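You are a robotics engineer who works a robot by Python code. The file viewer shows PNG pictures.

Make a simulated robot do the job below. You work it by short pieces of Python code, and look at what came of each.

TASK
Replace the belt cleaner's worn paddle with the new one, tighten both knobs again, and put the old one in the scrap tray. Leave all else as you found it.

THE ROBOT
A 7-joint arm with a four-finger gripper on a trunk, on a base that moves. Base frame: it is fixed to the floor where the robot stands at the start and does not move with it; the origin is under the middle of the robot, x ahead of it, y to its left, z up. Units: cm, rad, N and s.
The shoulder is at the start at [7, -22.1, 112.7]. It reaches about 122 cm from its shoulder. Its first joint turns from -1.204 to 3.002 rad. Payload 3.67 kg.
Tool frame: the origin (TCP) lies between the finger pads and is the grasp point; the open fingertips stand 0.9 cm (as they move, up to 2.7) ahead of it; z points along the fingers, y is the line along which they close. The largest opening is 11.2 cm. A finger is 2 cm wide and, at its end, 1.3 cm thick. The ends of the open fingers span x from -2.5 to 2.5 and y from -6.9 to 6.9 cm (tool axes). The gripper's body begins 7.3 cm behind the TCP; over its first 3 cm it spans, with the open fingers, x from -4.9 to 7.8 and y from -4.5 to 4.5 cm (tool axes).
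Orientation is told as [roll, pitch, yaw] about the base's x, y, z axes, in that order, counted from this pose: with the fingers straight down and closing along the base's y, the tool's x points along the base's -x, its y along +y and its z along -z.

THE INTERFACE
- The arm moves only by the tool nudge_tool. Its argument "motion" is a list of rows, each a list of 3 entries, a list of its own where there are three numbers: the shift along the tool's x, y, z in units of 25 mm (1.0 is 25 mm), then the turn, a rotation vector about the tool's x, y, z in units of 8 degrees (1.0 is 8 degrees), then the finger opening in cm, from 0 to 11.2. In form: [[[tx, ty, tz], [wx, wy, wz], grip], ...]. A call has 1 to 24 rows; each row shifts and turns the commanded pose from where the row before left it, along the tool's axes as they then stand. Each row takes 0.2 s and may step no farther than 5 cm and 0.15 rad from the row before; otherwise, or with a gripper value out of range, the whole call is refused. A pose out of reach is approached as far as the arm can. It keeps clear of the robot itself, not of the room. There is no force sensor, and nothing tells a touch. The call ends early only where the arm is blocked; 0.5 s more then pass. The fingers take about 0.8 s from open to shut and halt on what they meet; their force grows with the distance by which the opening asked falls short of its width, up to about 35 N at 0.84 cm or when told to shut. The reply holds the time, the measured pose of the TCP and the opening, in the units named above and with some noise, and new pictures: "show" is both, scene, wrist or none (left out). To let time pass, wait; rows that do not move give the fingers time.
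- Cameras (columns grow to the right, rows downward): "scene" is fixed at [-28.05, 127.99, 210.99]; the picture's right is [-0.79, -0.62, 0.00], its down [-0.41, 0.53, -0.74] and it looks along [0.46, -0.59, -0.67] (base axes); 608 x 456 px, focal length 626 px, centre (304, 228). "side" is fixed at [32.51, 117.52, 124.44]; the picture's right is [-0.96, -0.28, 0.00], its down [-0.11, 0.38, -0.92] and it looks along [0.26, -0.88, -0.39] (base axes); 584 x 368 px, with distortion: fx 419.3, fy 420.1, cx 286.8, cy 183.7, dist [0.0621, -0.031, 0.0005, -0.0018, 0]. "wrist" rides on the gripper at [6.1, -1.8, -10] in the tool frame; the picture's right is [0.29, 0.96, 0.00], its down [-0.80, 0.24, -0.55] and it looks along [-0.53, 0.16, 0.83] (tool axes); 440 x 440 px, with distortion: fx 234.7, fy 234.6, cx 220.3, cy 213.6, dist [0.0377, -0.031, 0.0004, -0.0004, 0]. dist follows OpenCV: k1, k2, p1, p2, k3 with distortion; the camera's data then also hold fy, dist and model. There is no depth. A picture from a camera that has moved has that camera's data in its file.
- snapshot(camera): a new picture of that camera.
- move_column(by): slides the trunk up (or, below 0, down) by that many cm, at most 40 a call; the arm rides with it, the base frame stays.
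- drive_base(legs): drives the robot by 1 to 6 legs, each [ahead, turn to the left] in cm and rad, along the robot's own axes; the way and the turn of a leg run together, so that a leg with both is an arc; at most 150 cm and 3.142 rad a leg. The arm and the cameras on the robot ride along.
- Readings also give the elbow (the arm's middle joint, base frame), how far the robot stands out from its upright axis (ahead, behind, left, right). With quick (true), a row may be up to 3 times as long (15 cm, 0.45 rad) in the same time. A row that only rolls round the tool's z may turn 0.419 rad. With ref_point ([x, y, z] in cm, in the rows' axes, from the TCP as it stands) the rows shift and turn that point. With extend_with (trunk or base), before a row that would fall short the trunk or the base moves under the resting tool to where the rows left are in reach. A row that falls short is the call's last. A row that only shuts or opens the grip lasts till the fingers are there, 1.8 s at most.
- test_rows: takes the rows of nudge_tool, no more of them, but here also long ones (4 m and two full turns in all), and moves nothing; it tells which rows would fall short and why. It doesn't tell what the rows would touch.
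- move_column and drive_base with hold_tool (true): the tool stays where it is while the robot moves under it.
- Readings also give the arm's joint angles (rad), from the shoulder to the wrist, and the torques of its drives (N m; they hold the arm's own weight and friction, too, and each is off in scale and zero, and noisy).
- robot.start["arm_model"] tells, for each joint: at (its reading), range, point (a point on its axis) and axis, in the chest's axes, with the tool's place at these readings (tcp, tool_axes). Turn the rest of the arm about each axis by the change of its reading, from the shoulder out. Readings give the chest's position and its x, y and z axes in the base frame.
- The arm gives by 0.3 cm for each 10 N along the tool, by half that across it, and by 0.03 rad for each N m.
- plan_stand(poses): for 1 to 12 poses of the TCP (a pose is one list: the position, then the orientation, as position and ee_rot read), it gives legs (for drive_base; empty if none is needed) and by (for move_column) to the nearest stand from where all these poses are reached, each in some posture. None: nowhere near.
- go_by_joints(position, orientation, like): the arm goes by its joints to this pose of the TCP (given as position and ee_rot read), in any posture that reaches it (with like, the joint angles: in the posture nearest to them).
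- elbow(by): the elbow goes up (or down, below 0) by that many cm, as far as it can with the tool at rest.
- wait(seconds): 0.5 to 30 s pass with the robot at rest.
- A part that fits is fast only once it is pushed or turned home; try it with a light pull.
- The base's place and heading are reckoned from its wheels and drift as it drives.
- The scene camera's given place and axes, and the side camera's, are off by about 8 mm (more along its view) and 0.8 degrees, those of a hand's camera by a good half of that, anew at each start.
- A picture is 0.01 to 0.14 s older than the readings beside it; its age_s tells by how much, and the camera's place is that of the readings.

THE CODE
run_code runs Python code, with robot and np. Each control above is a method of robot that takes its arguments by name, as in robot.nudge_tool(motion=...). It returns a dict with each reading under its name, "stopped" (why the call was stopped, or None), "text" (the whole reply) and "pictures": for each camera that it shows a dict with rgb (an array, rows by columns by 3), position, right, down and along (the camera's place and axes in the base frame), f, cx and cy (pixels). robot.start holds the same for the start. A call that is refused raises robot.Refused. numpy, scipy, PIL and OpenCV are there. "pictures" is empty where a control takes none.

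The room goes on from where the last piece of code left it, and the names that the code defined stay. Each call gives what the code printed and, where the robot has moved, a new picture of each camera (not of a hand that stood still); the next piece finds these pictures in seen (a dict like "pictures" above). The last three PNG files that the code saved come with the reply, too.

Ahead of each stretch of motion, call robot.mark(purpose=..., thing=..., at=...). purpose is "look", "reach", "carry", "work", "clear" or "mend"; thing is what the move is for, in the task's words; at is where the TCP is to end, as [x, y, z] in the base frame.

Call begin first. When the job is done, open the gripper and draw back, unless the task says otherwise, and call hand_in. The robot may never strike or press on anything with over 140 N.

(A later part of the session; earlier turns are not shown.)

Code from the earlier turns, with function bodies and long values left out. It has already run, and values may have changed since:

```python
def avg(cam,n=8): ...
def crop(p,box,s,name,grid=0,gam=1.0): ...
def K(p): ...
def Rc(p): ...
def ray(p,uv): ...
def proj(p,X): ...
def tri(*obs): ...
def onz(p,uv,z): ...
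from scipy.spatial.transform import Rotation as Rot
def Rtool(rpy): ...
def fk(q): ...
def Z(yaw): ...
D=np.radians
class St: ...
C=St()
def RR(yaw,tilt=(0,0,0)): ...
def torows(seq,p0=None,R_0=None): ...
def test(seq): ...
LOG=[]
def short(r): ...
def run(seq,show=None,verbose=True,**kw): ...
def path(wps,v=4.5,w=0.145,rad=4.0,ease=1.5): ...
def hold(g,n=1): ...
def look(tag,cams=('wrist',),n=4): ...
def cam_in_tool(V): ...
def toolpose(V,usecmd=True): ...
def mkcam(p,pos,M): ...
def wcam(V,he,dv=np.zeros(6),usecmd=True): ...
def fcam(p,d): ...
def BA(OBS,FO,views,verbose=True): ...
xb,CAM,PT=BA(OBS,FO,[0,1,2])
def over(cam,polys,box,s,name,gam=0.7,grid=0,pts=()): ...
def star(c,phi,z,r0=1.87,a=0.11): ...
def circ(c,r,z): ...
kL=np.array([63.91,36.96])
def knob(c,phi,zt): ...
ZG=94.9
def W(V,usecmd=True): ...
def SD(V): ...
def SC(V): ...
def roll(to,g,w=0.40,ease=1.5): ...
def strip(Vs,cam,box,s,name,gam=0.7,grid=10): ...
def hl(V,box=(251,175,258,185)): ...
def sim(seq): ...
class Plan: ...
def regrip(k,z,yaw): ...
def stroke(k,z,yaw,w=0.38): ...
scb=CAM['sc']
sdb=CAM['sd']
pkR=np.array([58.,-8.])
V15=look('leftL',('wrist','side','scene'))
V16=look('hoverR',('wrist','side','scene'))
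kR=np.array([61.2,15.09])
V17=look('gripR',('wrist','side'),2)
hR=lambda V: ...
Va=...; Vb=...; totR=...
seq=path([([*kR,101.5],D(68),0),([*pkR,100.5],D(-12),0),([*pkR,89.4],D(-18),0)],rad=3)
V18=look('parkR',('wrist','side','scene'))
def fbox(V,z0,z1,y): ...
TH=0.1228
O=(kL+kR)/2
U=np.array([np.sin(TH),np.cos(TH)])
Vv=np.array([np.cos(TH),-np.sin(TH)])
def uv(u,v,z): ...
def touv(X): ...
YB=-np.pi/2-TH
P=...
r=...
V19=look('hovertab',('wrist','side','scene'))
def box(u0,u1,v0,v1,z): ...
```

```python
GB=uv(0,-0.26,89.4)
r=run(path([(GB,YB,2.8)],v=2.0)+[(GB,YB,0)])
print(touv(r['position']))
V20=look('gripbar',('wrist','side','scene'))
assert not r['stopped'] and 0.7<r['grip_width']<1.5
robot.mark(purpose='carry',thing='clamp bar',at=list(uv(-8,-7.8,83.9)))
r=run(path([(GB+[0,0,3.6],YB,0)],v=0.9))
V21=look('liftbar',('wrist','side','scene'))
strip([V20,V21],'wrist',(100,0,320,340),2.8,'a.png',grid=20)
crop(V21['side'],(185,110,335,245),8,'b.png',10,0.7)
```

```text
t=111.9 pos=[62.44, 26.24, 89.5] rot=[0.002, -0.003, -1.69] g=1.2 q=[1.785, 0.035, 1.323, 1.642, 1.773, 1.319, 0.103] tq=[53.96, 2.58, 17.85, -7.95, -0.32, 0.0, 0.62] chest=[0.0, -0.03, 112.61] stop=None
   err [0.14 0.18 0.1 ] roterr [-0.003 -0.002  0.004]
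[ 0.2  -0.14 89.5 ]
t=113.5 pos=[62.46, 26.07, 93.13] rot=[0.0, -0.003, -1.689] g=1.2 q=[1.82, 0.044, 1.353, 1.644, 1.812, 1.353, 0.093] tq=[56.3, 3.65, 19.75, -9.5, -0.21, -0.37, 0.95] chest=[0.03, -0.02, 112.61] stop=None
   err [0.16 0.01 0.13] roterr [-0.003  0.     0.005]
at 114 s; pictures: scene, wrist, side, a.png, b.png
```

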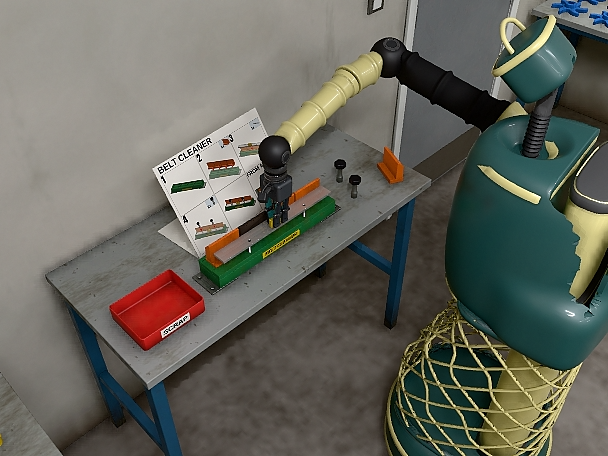

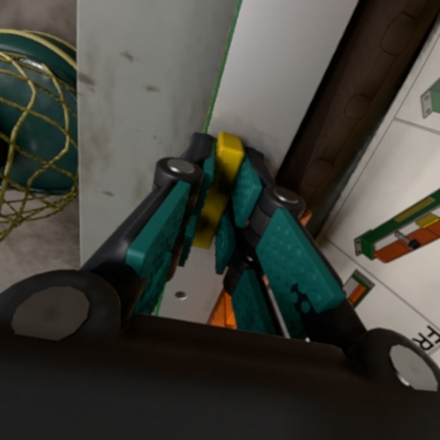

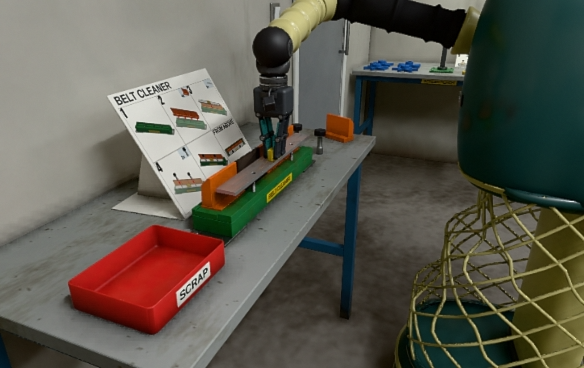

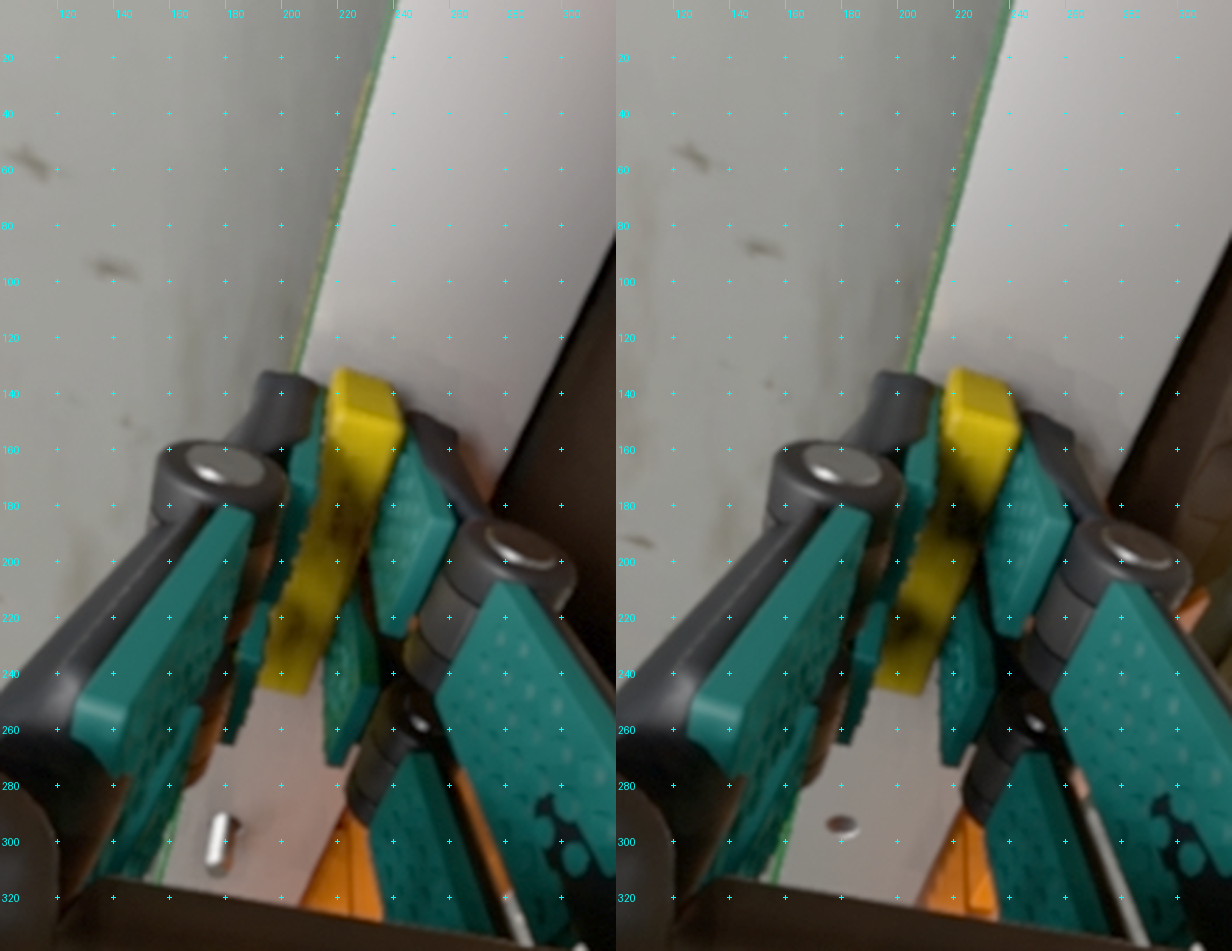

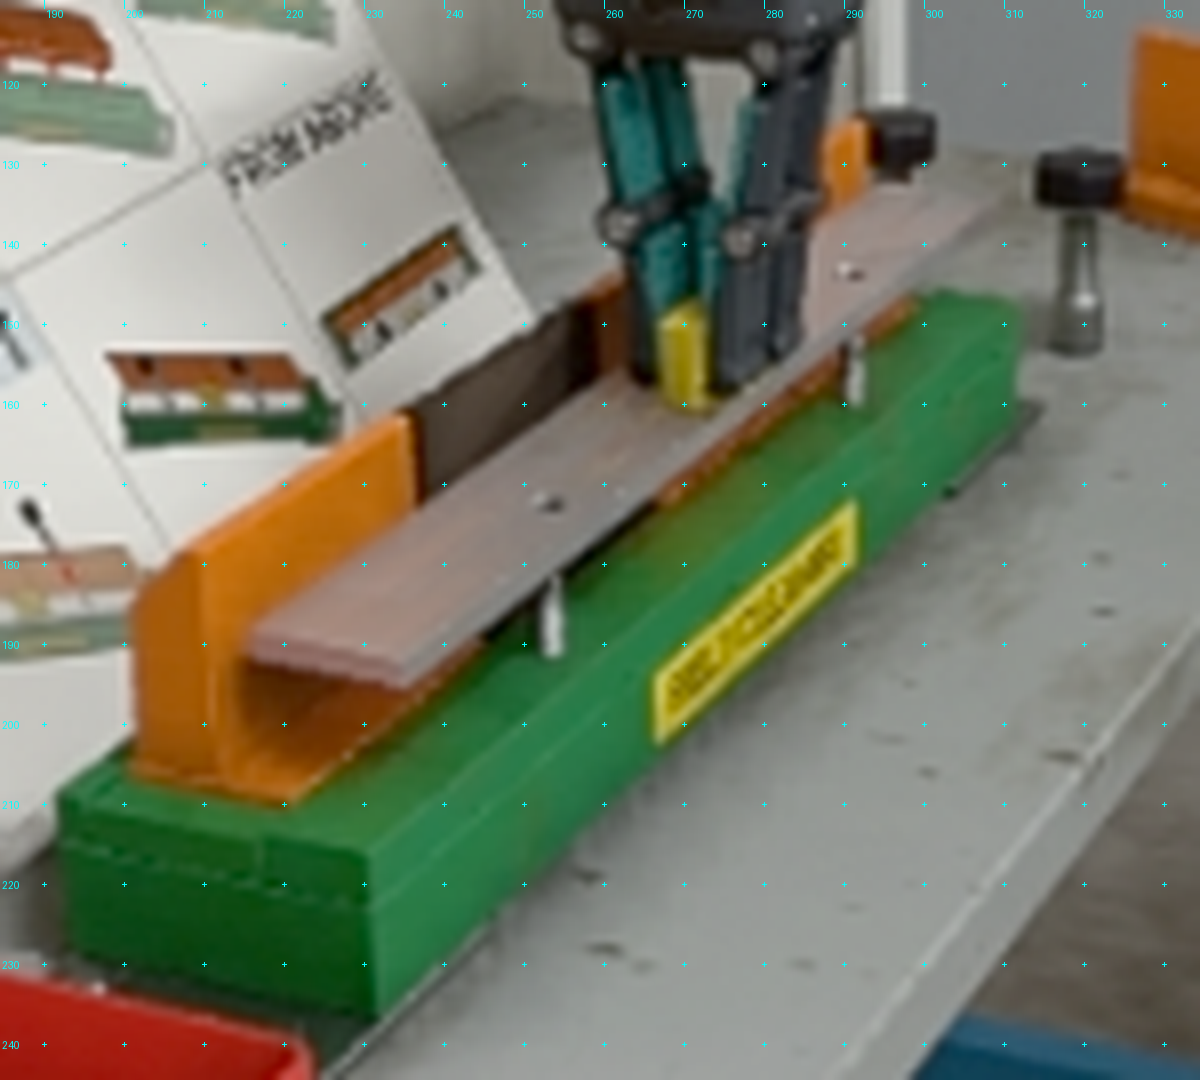

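```python
for px in [(148,384),(431,180),(300,275)]: print(touv(onz(scb,px,79.85)))
Wc=W(V21); print([touv(onz(Wc,px,79.85)) for px in [(77.5,20),(78,120),(80,250)]])
PB=uv(-6,-8.2,83.5)
robot.mark(purpose='carry',thing='clamp bar',at=list(PB))
with Plan() as P:
    P.add(path([(uv(-5.5,-8.2,93.2),YB,0),(PB+[0,0,1.0],YB,0)],v=2.6,rad=2.5)); P.add(path([(PB,YB,0)],v=0.5,ease=1))
r=run(P.seq)
V22=look('parkbar',('wrist','side','scene'))
crop(V22['side'],(185,110,365,260),6.5,'a.png',10,0.7)
strip([V21,V22],'wrist',(100,0,320,340),2.8,'b.png',grid=20)
```

```text
[ 55.62 -13.31  79.85]
[-59.23 -12.73  79.85]
[  3.6  -13.21  79.85]
[array([  4.82, -12.51,  79.85]), array([ -2.66, -12.55,  79.85]), array([-19.25, -12.63,  79.85])]
t=116.3 pos=[53.89, 21.15, 83.82] rot=[0.002, -0.003, -1.689] g=1.2 q=[1.766, 0.105, 1.253, 1.901, 1.667, 1.229, 0.295] tq=[46.09, 1.13, 13.5, -5.37, 0.18, 0.14, 0.55] chest=[-0.03, 0.0, 112.69] stop=None
   err [0.21 0.08 0.32] roterr [-0.003 -0.002  0.005]
at 116 s; pictures: scene, wrist, side, a.png, b.png
```

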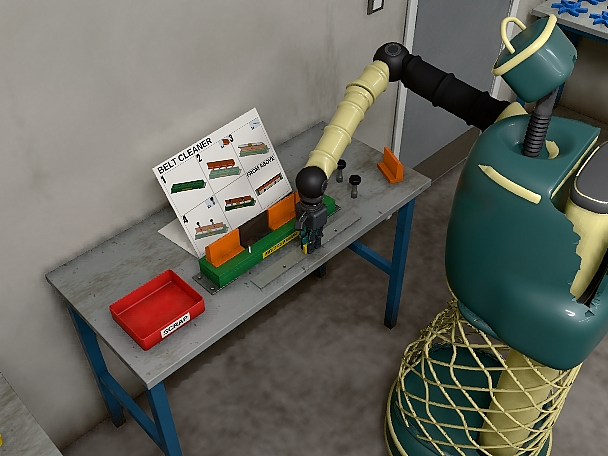

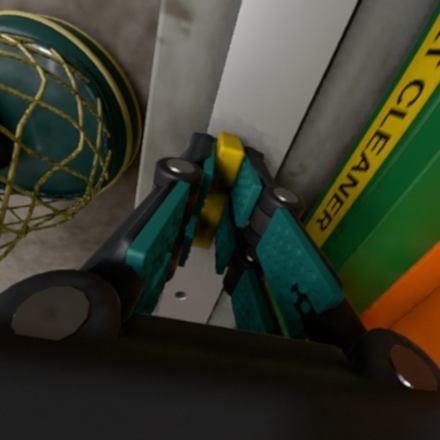

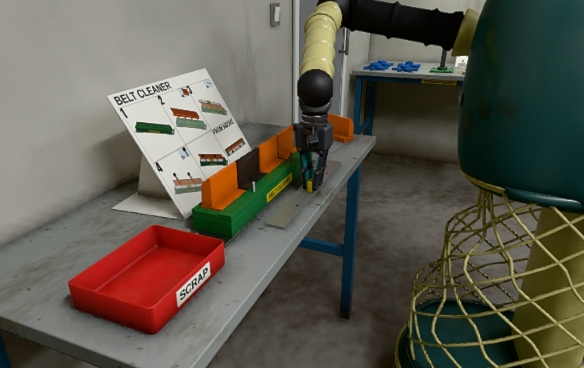

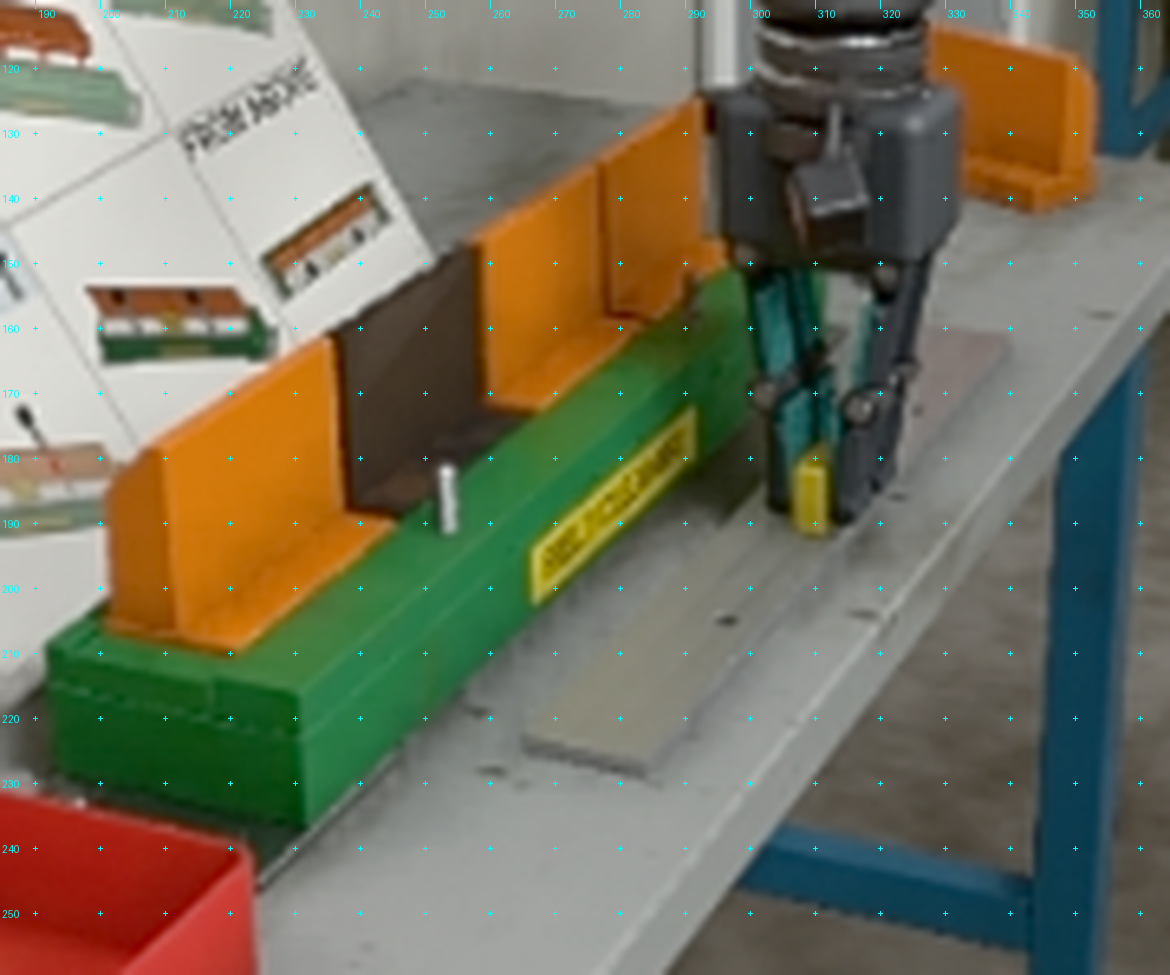

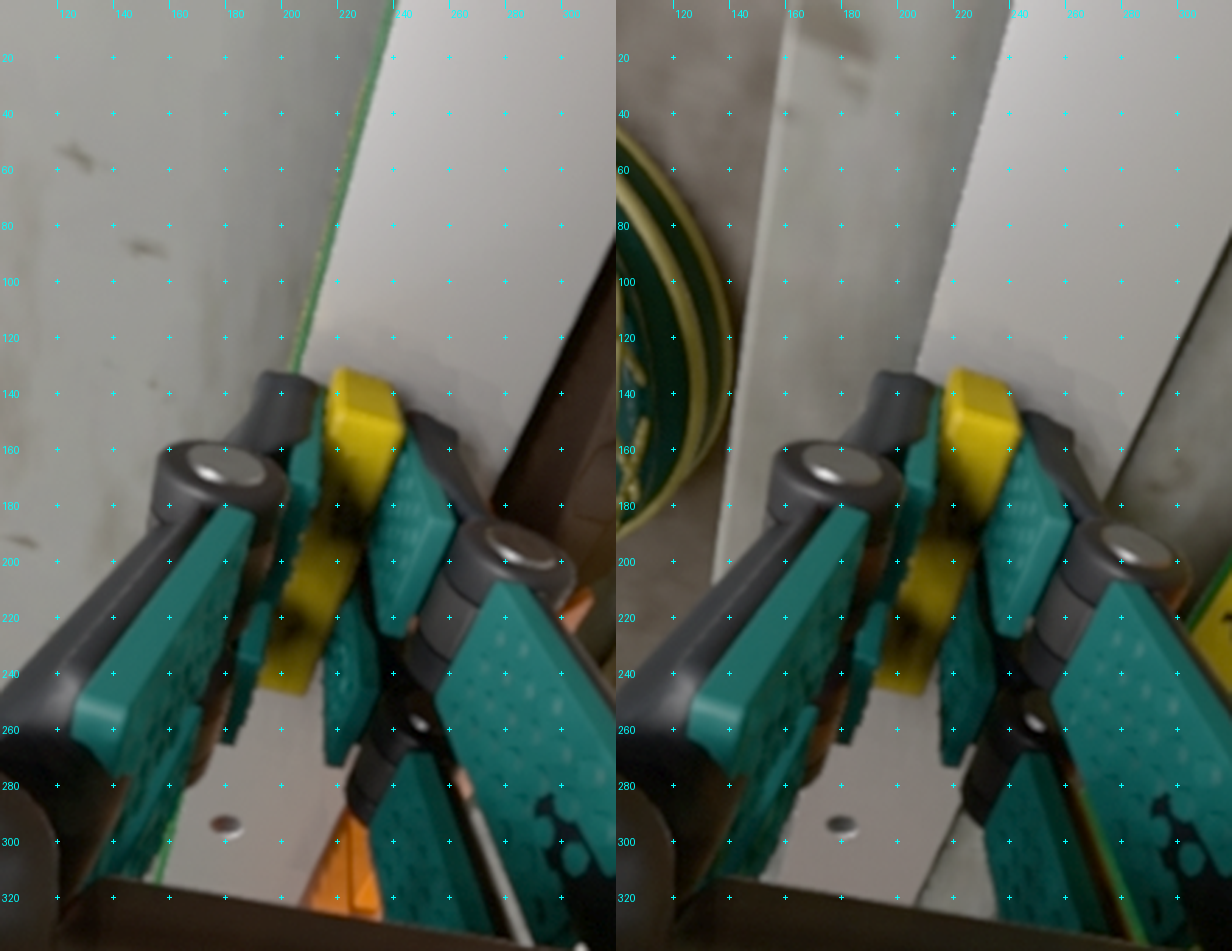

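```python
def onu(cam,px,u):
    o,d=ray(cam,px); t=(u-(o[:2]-O)@U)/(d[:2]@U); return touv(o+t*d)
for nm,px in {'front top':(209.3,178.5),'back of flat':(206.3,178.3),'back shoulder':(200.7,184.8),'back bottom':(201,206.3),'front root':(211.7,206.3),'toe top':(220.5,209),'green back':(191.5,209),'green front':(230.7,215.6)}.items():
    print(nm,onu(sdb,px,21.8 if 'green' not in nm else 23.3))
W16=W(V16)
for nm,px,z in [('p3 front top L',(32,111),91.8),('p3 front top R',(207,99.3),91.8),('p4 front top L',(215.5,98.3),91.8),('p4 ft R',(400,86),91.8),('p3 flat back L',(27,98),91.8),('p3 shoulder L',(32,64.5),90.4),('p3 shoulder R',(207,47.5),90.4),('p3 back bottom',(207,42.5),85.5),('green back',(207,23.5),85.3)]:
    print(nm,touv(onz(W16,px,z)))
robot.mark(purpose='clear',thing='clamp bar',at=list(PB+[0,0,5]))
r=run([(PB+[0,0,0.2],YB,0),(PB+[0,0,0.2],YB,3.2)])
robot.mark(purpose='reach',thing='worn paddle',at=list(uv(5.5,4.95,89.9)))
r=run(path([(PB+[0,0,4],YB,3.2),(uv(-4,-6.5,97.5),YB,3.6),(uv(5.5,4.95,98.5),YB,4.2),(uv(5.5,4.95,95.6),YB,4.2)],rad=3.5))
V23=look('hoverold',('wrist','side','scene'))
def paddle(u,v=3.97,zb=83.9,fr=uv,L=10.5):
    prof=[(0,8.0),(0.65,8.0),(2.0,6.6),(2.0,0),(-2.6,0),(-2.6,1.7),(0,1.7),(0,8.0)]
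    out=[(np.array([fr(u+s*L/2,v+a,zb+b) for a,b in prof]),'lime') for s in (-1,1)]
    out+=[(np.array([fr(u+s*L/2,v+a,zb+b) for s in np.linspace(-1,1,5)]),'cyan') for a,b in prof[:3]+prof[5:7]]
    return out
over(W(V23),paddle(5.5,zb=83.8),(110,0,330,340),3.3,'a.png',grid=20,gam=0.55)
over(SD(V23),paddle(5.5,zb=83.8)+paddle(16.5,zb=83.8),(185,100,305,225),8.5,'b.png',gam=0.6)
```

```text
front top [21.8   4.01 91.8 ]
back of flat [21.8   4.72 91.72]
back shoulder [21.8   6.2  90.05]
back bottom [21.8   6.59 85.1 ]
front root [21.8   3.95 85.62]
toe top [21.8   1.87 85.42]
green back [23.3   7.9  84.91]
green front [23.3  -1.39 85.31]
p3 front top L [-0.34  3.99 91.8 ]
p3 front top R [-10.75   3.96  91.8 ]
p4 front top L [-11.24   3.98  91.8 ]
p4 ft R [-21.82   3.93  91.8 ]
p3 flat back L [-0.39  4.7  91.8 ]
p3 shoulder L [-0.57  6.31 90.4 ]
p3 shoulder R [-10.94   6.43  90.4 ]
p3 back bottom [-10.8    6.85  85.5 ]
green back [-10.9    7.95  85.3 ]
t=117.0 pos=[53.82, 21.03, 83.67] rot=[0.0, -0.003, -1.689] g=3.2 q=[1.766, 0.105, 1.25, 1.902, 1.665, 1.227, 0.297] tq=[50.46, 0.95, 17.34, -5.58, -0.44, -0.37, 0.75] chest=[-0.01, 0.01, 112.66] stop=None
   err [ 0.14 -0.04 -0.03] roterr [-0.003  0.     0.005]
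t=120.1 pos=[68.19, 30.83, 95.53] rot=[0.0, -0.003, -1.689] g=4.49 q=[1.813, -0.061, 1.374, 1.401, 1.85, 1.41, -0.038] tq=[55.6, 3.63, 17.9, -9.2, -0.14, -0.18, 0.88] chest=[-0.0, 0.1, 112.65] stop=None
   err [ 0.05 -0.05 -0.07] roterr [-0.003  0.     0.005]
at 120 s; pictures: scene, wrist, side, a.png, b.png
```

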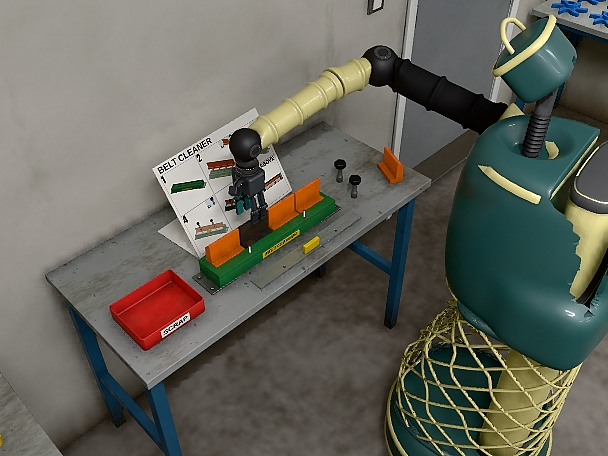

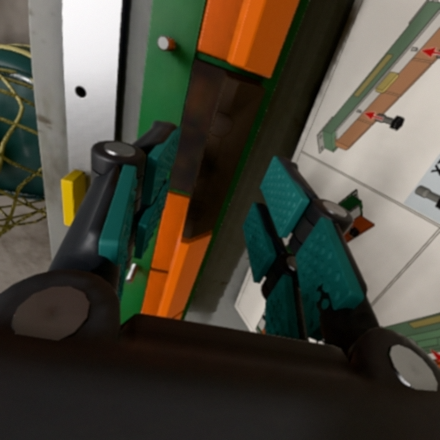

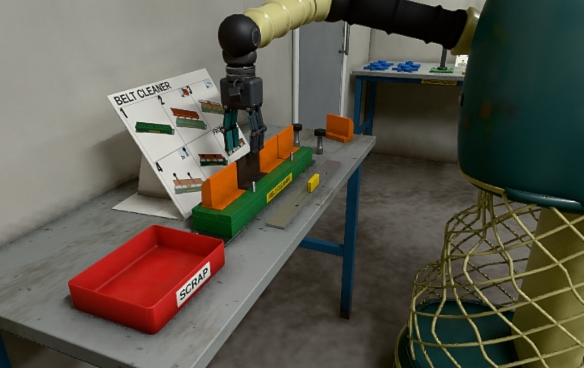

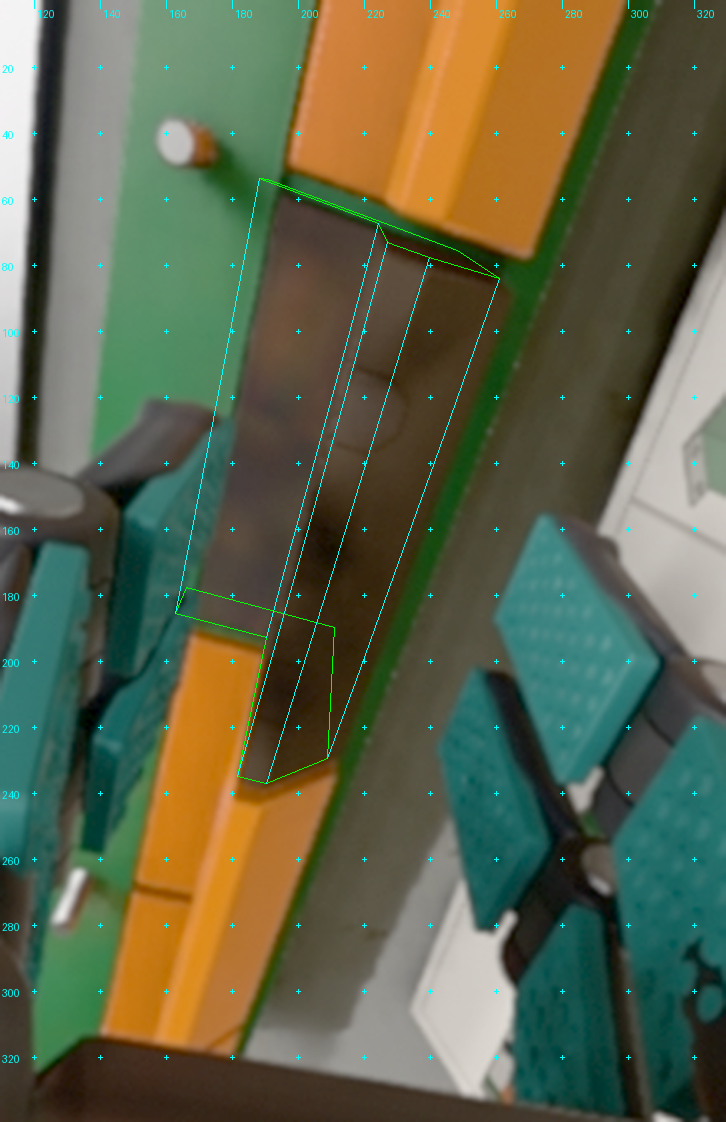

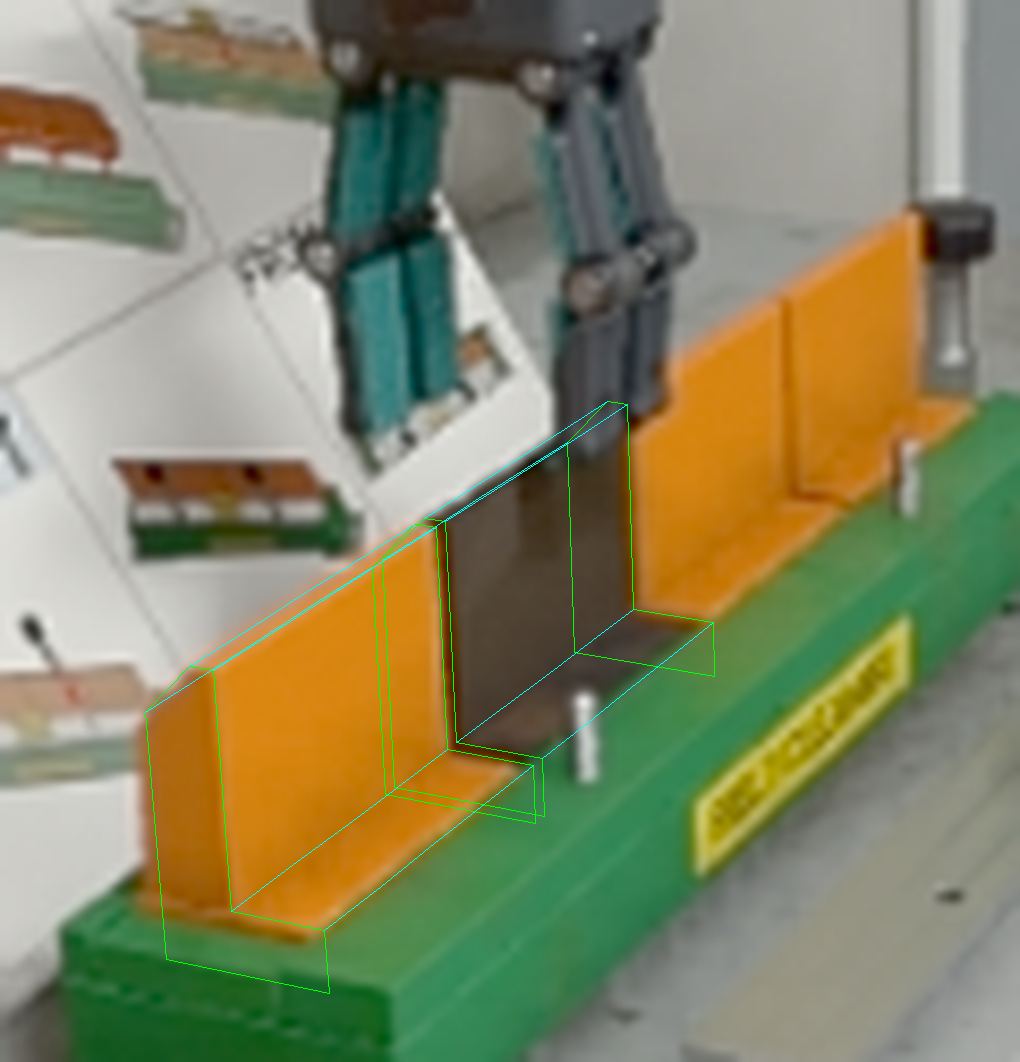

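```python
GO=uv(5.45,5.12,89.9)
r=run(path([(GO,YB,4.4)],v=2.0)+[(GO,YB,0)])
print(touv(r['position']))
V24=look('gripold',('wrist','side','scene'))
assert not r['stopped'] and 1.8<r['grip_width']<2.8
robot.mark(purpose='carry',thing='worn paddle',at=list(uv(23,-7,85.8)))
r=run(path([(GO+[0,0,2.6],YB,0)],v=0.8))
print(touv(r['position']))
V25=look('liftold',('wrist','side','scene'))
strip([V24,V25],'wrist',(100,0,320,340),2.8,'a.png',grid=20,gam=0.55)
crop(V25['side'],(185,110,305,225),9,'b.png',10,0.6)
```

```text
t=122.5 pos=[68.4, 30.96, 89.93] rot=[-0.002, 0.001, -1.69] g=2.57 q=[1.759, -0.068, 1.326, 1.403, 1.806, 1.354, -0.031] tq=[56.69, 1.97, 17.28, -7.6, -0.04, -0.37, 0.66] chest=[-0.0, 0.09, 112.65] stop=None
   err [0.1  0.15 0.03] roterr [0.001 0.002 0.004]
[ 5.61  5.2  89.93]
t=123.8 pos=[68.49, 31.03, 92.45] rot=[0.0, 0.001, -1.688] g=2.57 q=[1.785, -0.065, 1.347, 1.403, 1.826, 1.377, -0.037] tq=[57.35, 3.67, 17.01, -8.89, -0.32, -0.07, 0.87] chest=[0.02, 0.11, 112.65] stop=None
   err [ 0.19  0.22 -0.05] roterr [ 0.001 -0.     0.006]
[ 5.69  5.28 92.45]
at 124 s; pictures: scene, wrist, side, a.png, b.png
```

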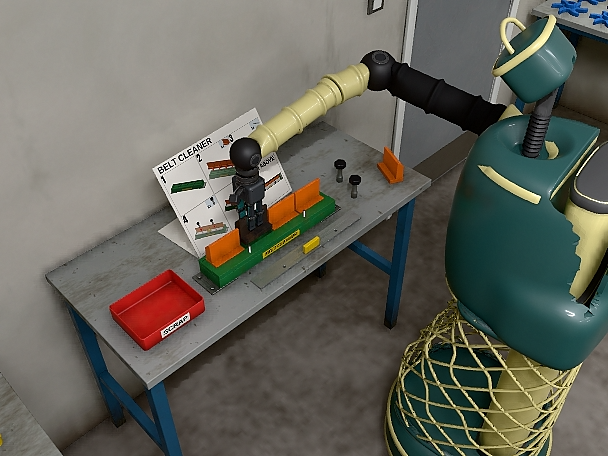

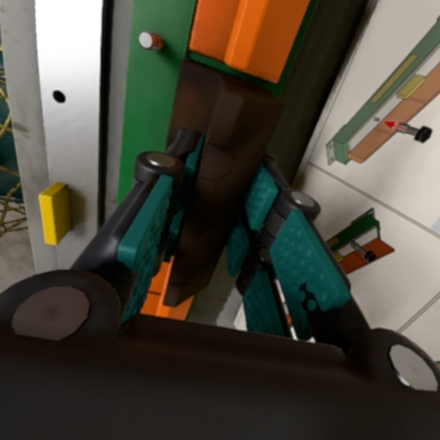

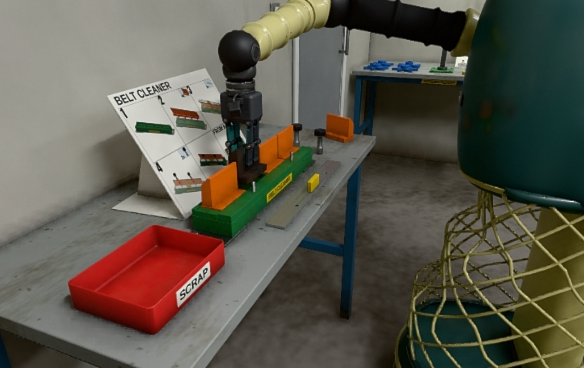

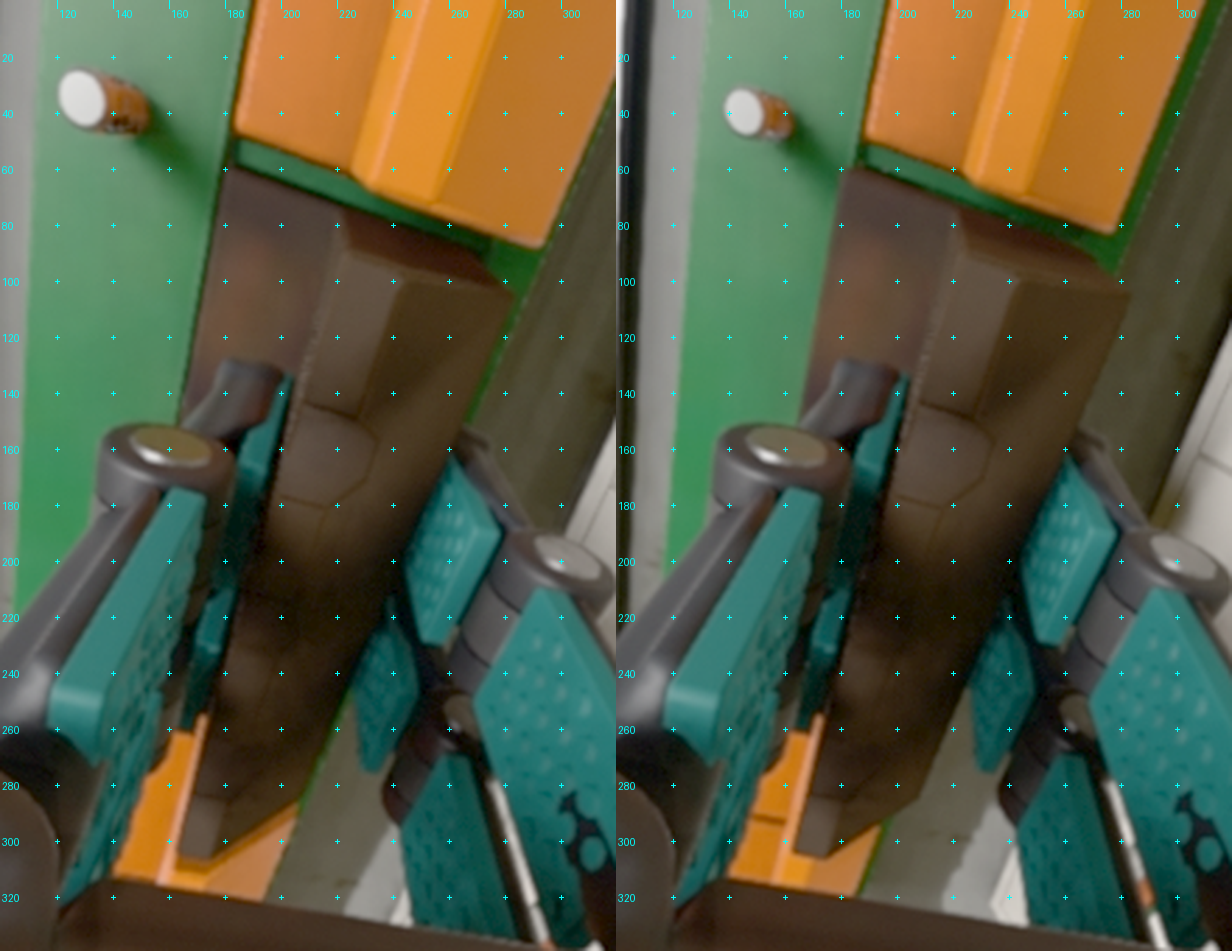

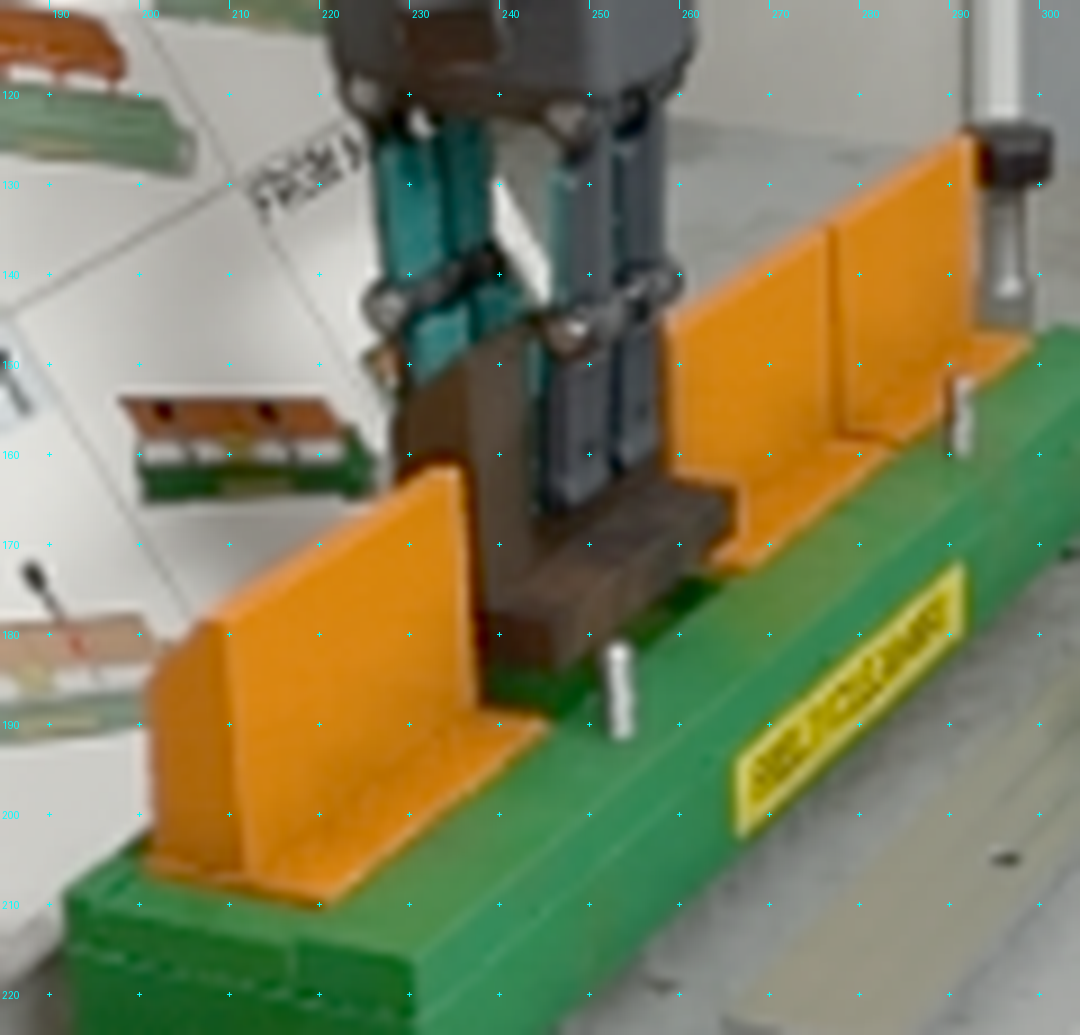

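```python
PO=uv(23.5,-6.6,85.65)
robot.mark(purpose='carry',thing='worn paddle',at=list(PO))
with Plan() as P:
    P.add(path([(GO+[0,0,11],YB,0),(uv(22,-6.6,100.5),YB,0),(PO+[0,0,1.3],YB,0)],v=3.6,rad=2.5)); P.add(path([(PO+[0,0,0.1],YB,0)],v=0.6,ease=1))
r=run(P.seq)
V26=look('parkold',('wrist','side','scene'))
crop(V26['side'],(185,110,345,290),6,'a.png',10,0.6)
crop(V26['scene'],(190,170,330,310),7,'b.png',10,0.6)
```

```text
t=126.7 pos=[59.01, 49.84, 90.95] rot=[0.002, 0.0, -1.688] g=2.57 q=[1.607, -0.41, 1.543, 1.119, 1.618, 1.546, 0.075] tq=[52.85, -0.22, 17.61, -5.73, -0.39, -0.21, 0.73] chest=[0.02, 0.15, 112.53] stop=None
   err [ 0.13 -0.32  5.2 ] roterr [-0.    -0.002  0.006]
at 127 s; pictures: scene, wrist, side, a.png, b.png
```

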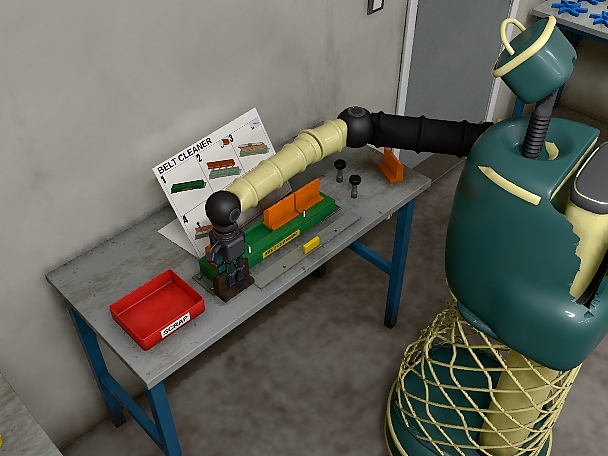

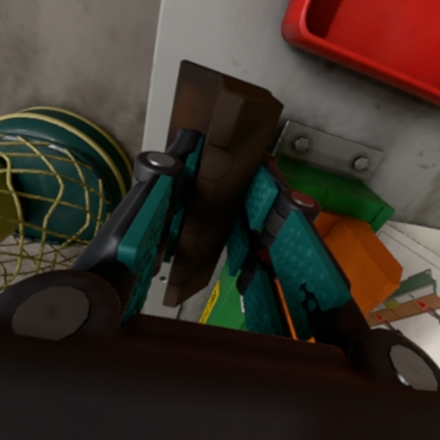

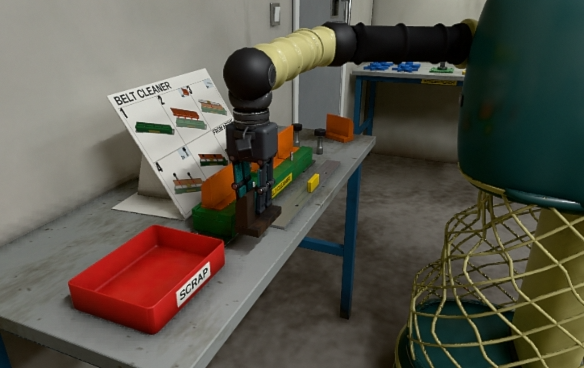

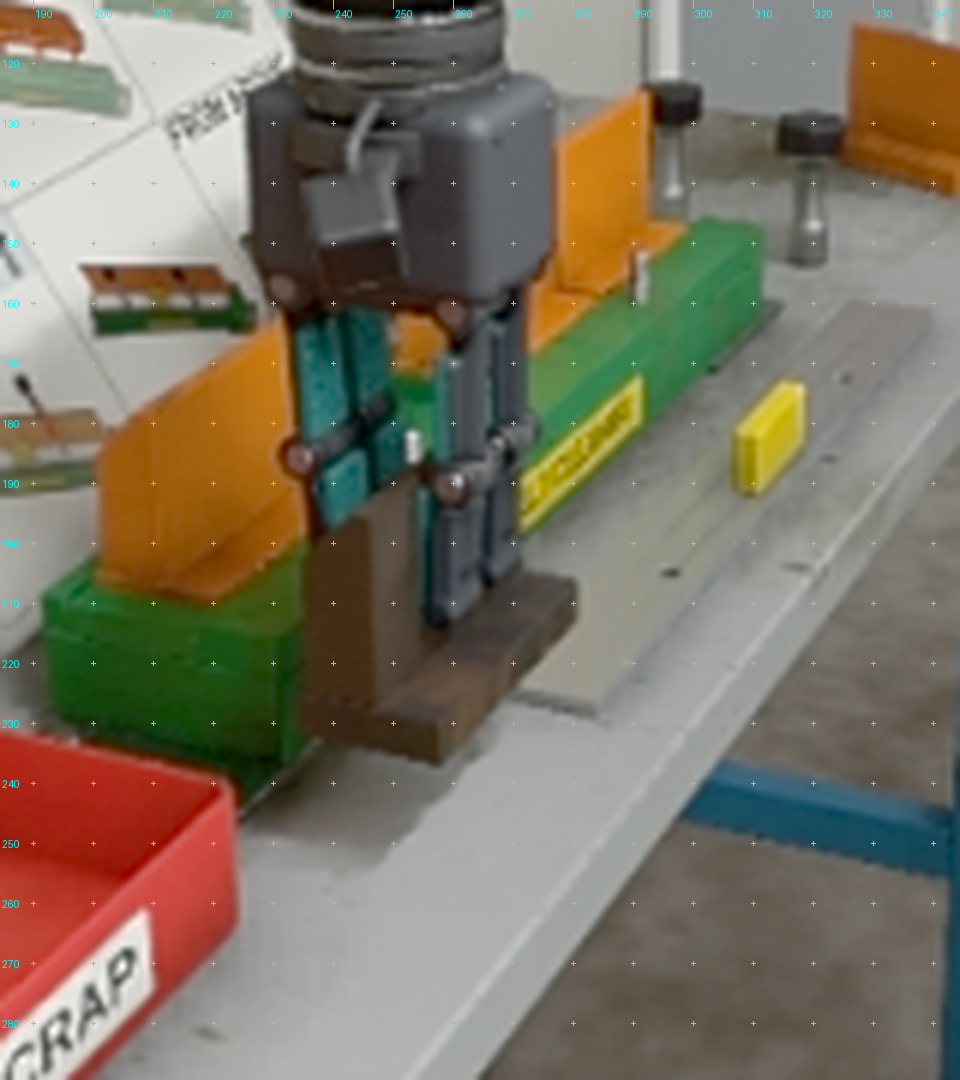

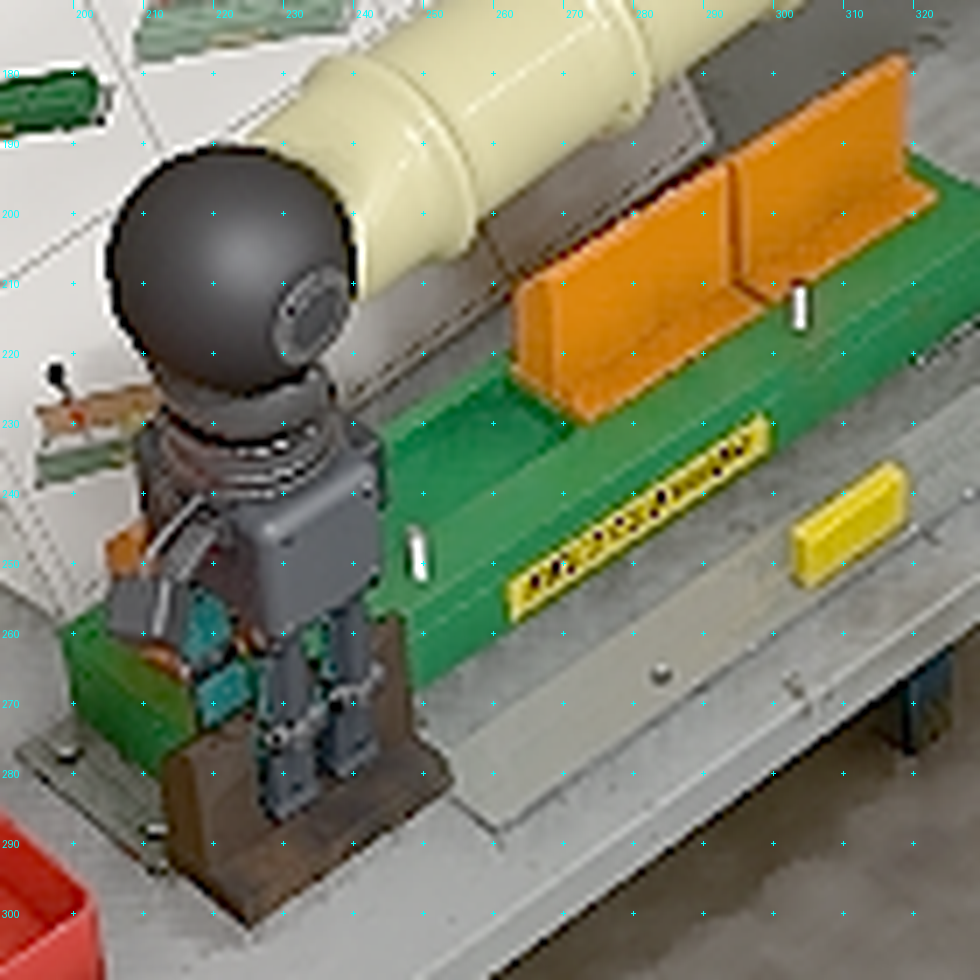

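```python
print(r['text'])
for s in P.seq: print(np.round(s[0],2),end=' ')
print()
C.p=np.array([58.9,49.85,90.95])
for tgt in [PO,uv(23,-6.0,85.7),uv(22.2,-5.6,85.7)]:
    test([(tgt,YB,0)])
```

```text
time_s: 126.7
position: [59.01, 49.84, 90.95]
ee_rot: [0.002, 0.0, -1.688]
grip_width: 2.57
joint angles: [1.607, -0.41, 1.543, 1.119, 1.618, 1.546, 0.075]
joint torques: [52.85, -0.22, 17.61, -5.73, -0.39, -0.21, 0.73]
elbow: [53.26, 1.66, 114.11]
out of reach, approached as far as the arm can: row 12 (row 12: joint 2 at its end (1 is at the shoulder); short by 3.1 cm and 0.0 rad)
joints allow a turn about the tool's z of: [2.793, -2.967]
trunk travel left (down, up): [-57.5, 26.5]
robot x, y, heading: [-0.12, -0.29, -0.003]
stands out: [63.8, 28.0, 58.6, 31.0]
chest position: [0.02, 0.15, 112.53]
chest axes: [[1.0, 0.0001, 0.0001], [-0.0001, 1.0, -0.0001], [-0.0001, 0.0001, 1.0]]
[68.3  30.81 93.66] [68.3  30.81 97.13] [ 67.94  31.48 100.38] [ 66.34  34.46 100.82] [ 64.7   37.51 100.75] [ 63.05  40.57 100.68] [ 61.41  43.63 100.61] [ 59.76  46.69 100.53] [58.74 48.87 98.45] [58.77 49.27 95.01] [58.82 49.65 91.55] [58.87 50.03 88.1 ] [58.88 50.16 86.95] [58.88 50.16 86.75] [58.88 50.16 86.35] [58.88 50.16 85.95] [58.88 50.16 85.75] 
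would fall short: row 1 (row 1: joint 2 at its end (1 is at the shoulder); short by 1.8 cm and 0.0 rad; no clear posture reaches the last pose from here; it does with the base 10.0 cm ahead and 0.0 to the left; it does with the tool turned by [0.209, 0.157, 0.0] rad about the base axes; with extend_with the robot looks for a place from which the rows are in reach)
every row is in reach
every row is in reach
at 127 s; pictures: scene, wrist, side
```

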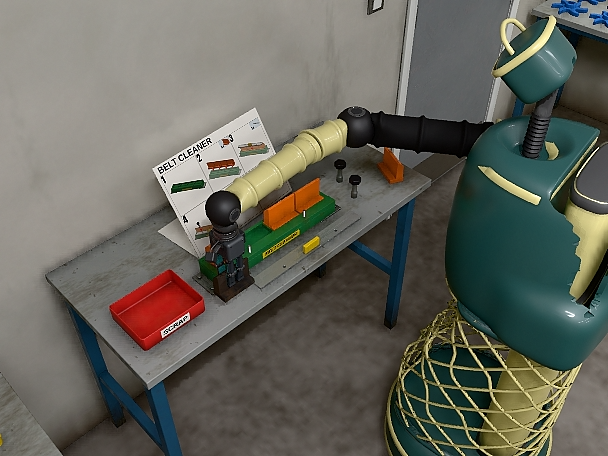

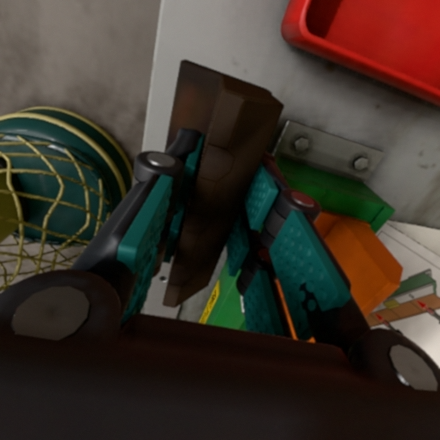

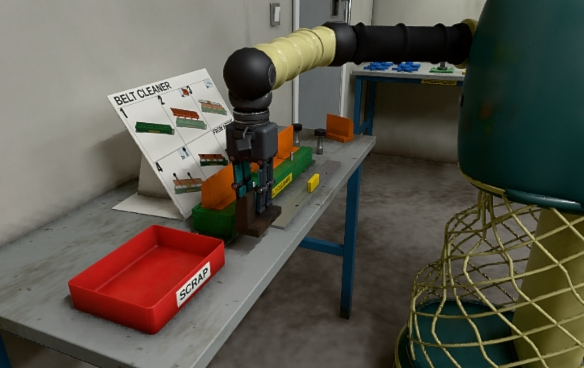

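```python
def run(seq,show=None,verbose=True,pre=True,**kw):
    r=None
    if pre:
        sub=seq if len(seq)<=24 else [seq[int(round(i))] for i in np.linspace(0,len(seq)-1,24)]
        t=robot.test_rows(motion=torows(sub))['text']
        if 'every row' not in t: raise RuntimeError(t)
    for i in range(0,len(seq),24):
        part=seq[i:i+24]
        a=dict(motion=torows(part),**kw)
        if show: a['show']=show
        r=robot.nudge_tool(**a)
        s=part[-1]; C.p=np.array(s[0],float); C.yaw=s[1]; C.g=s[2]; C.tilt=np.array(s[3] if len(s)>3 else (0,0,0),float); C.r=r
        LOG.append((C.p.copy(),C.yaw,C.g,{k:v for k,v in r.items() if k!='pictures'}))
        if verbose: print(short(r)); print('   err',(np.array(r['position'])-C.p).round(2),'roterr',Rot.from_matrix(Rtool(r['ee_rot'])@RR(C.yaw,C.tilt).T).as_rotvec().round(3))
        if r['stopped'] or 'out of reach' in r['text']: print(r['text']); raise RuntimeError('stopped or short')
    return r
PO=uv(22.2,-5.7,85.75)
robot.mark(purpose='carry',thing='worn paddle',at=list(PO))
with Plan() as P:
    P.add(path([(PO+[0,0,3.5],YB,0),(PO+[0,0,1.0],YB,0)],v=1.6,rad=1)); P.add(path([(PO,YB,0)],v=0.5,ease=1))
r=run(P.seq)
V26=look('parkold',('wrist','side','scene'))
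crop(V26['side'],(185,130,345,290),6,'a.png',10,0.6)
print(toolpose(V26,False)[0]-C.p)
```

```text
t=128.9 pos=[59.68, 48.59, 85.83] rot=[0.001, 0.0, -1.688] g=2.57 q=[1.557, -0.387, 1.492, 1.136, 1.588, 1.497, 0.07] tq=[50.78, -1.78, 17.43, -4.35, -0.39, -0.27, 0.65] chest=[0.06, 0.16, 112.53] stop=None
   err [ 0.06 -0.17  0.08] roterr [-0.    -0.001  0.006]
[ 0.03114854 -0.17883181  0.12714033]
at 129 s; pictures: scene, wrist, side, a.png
```

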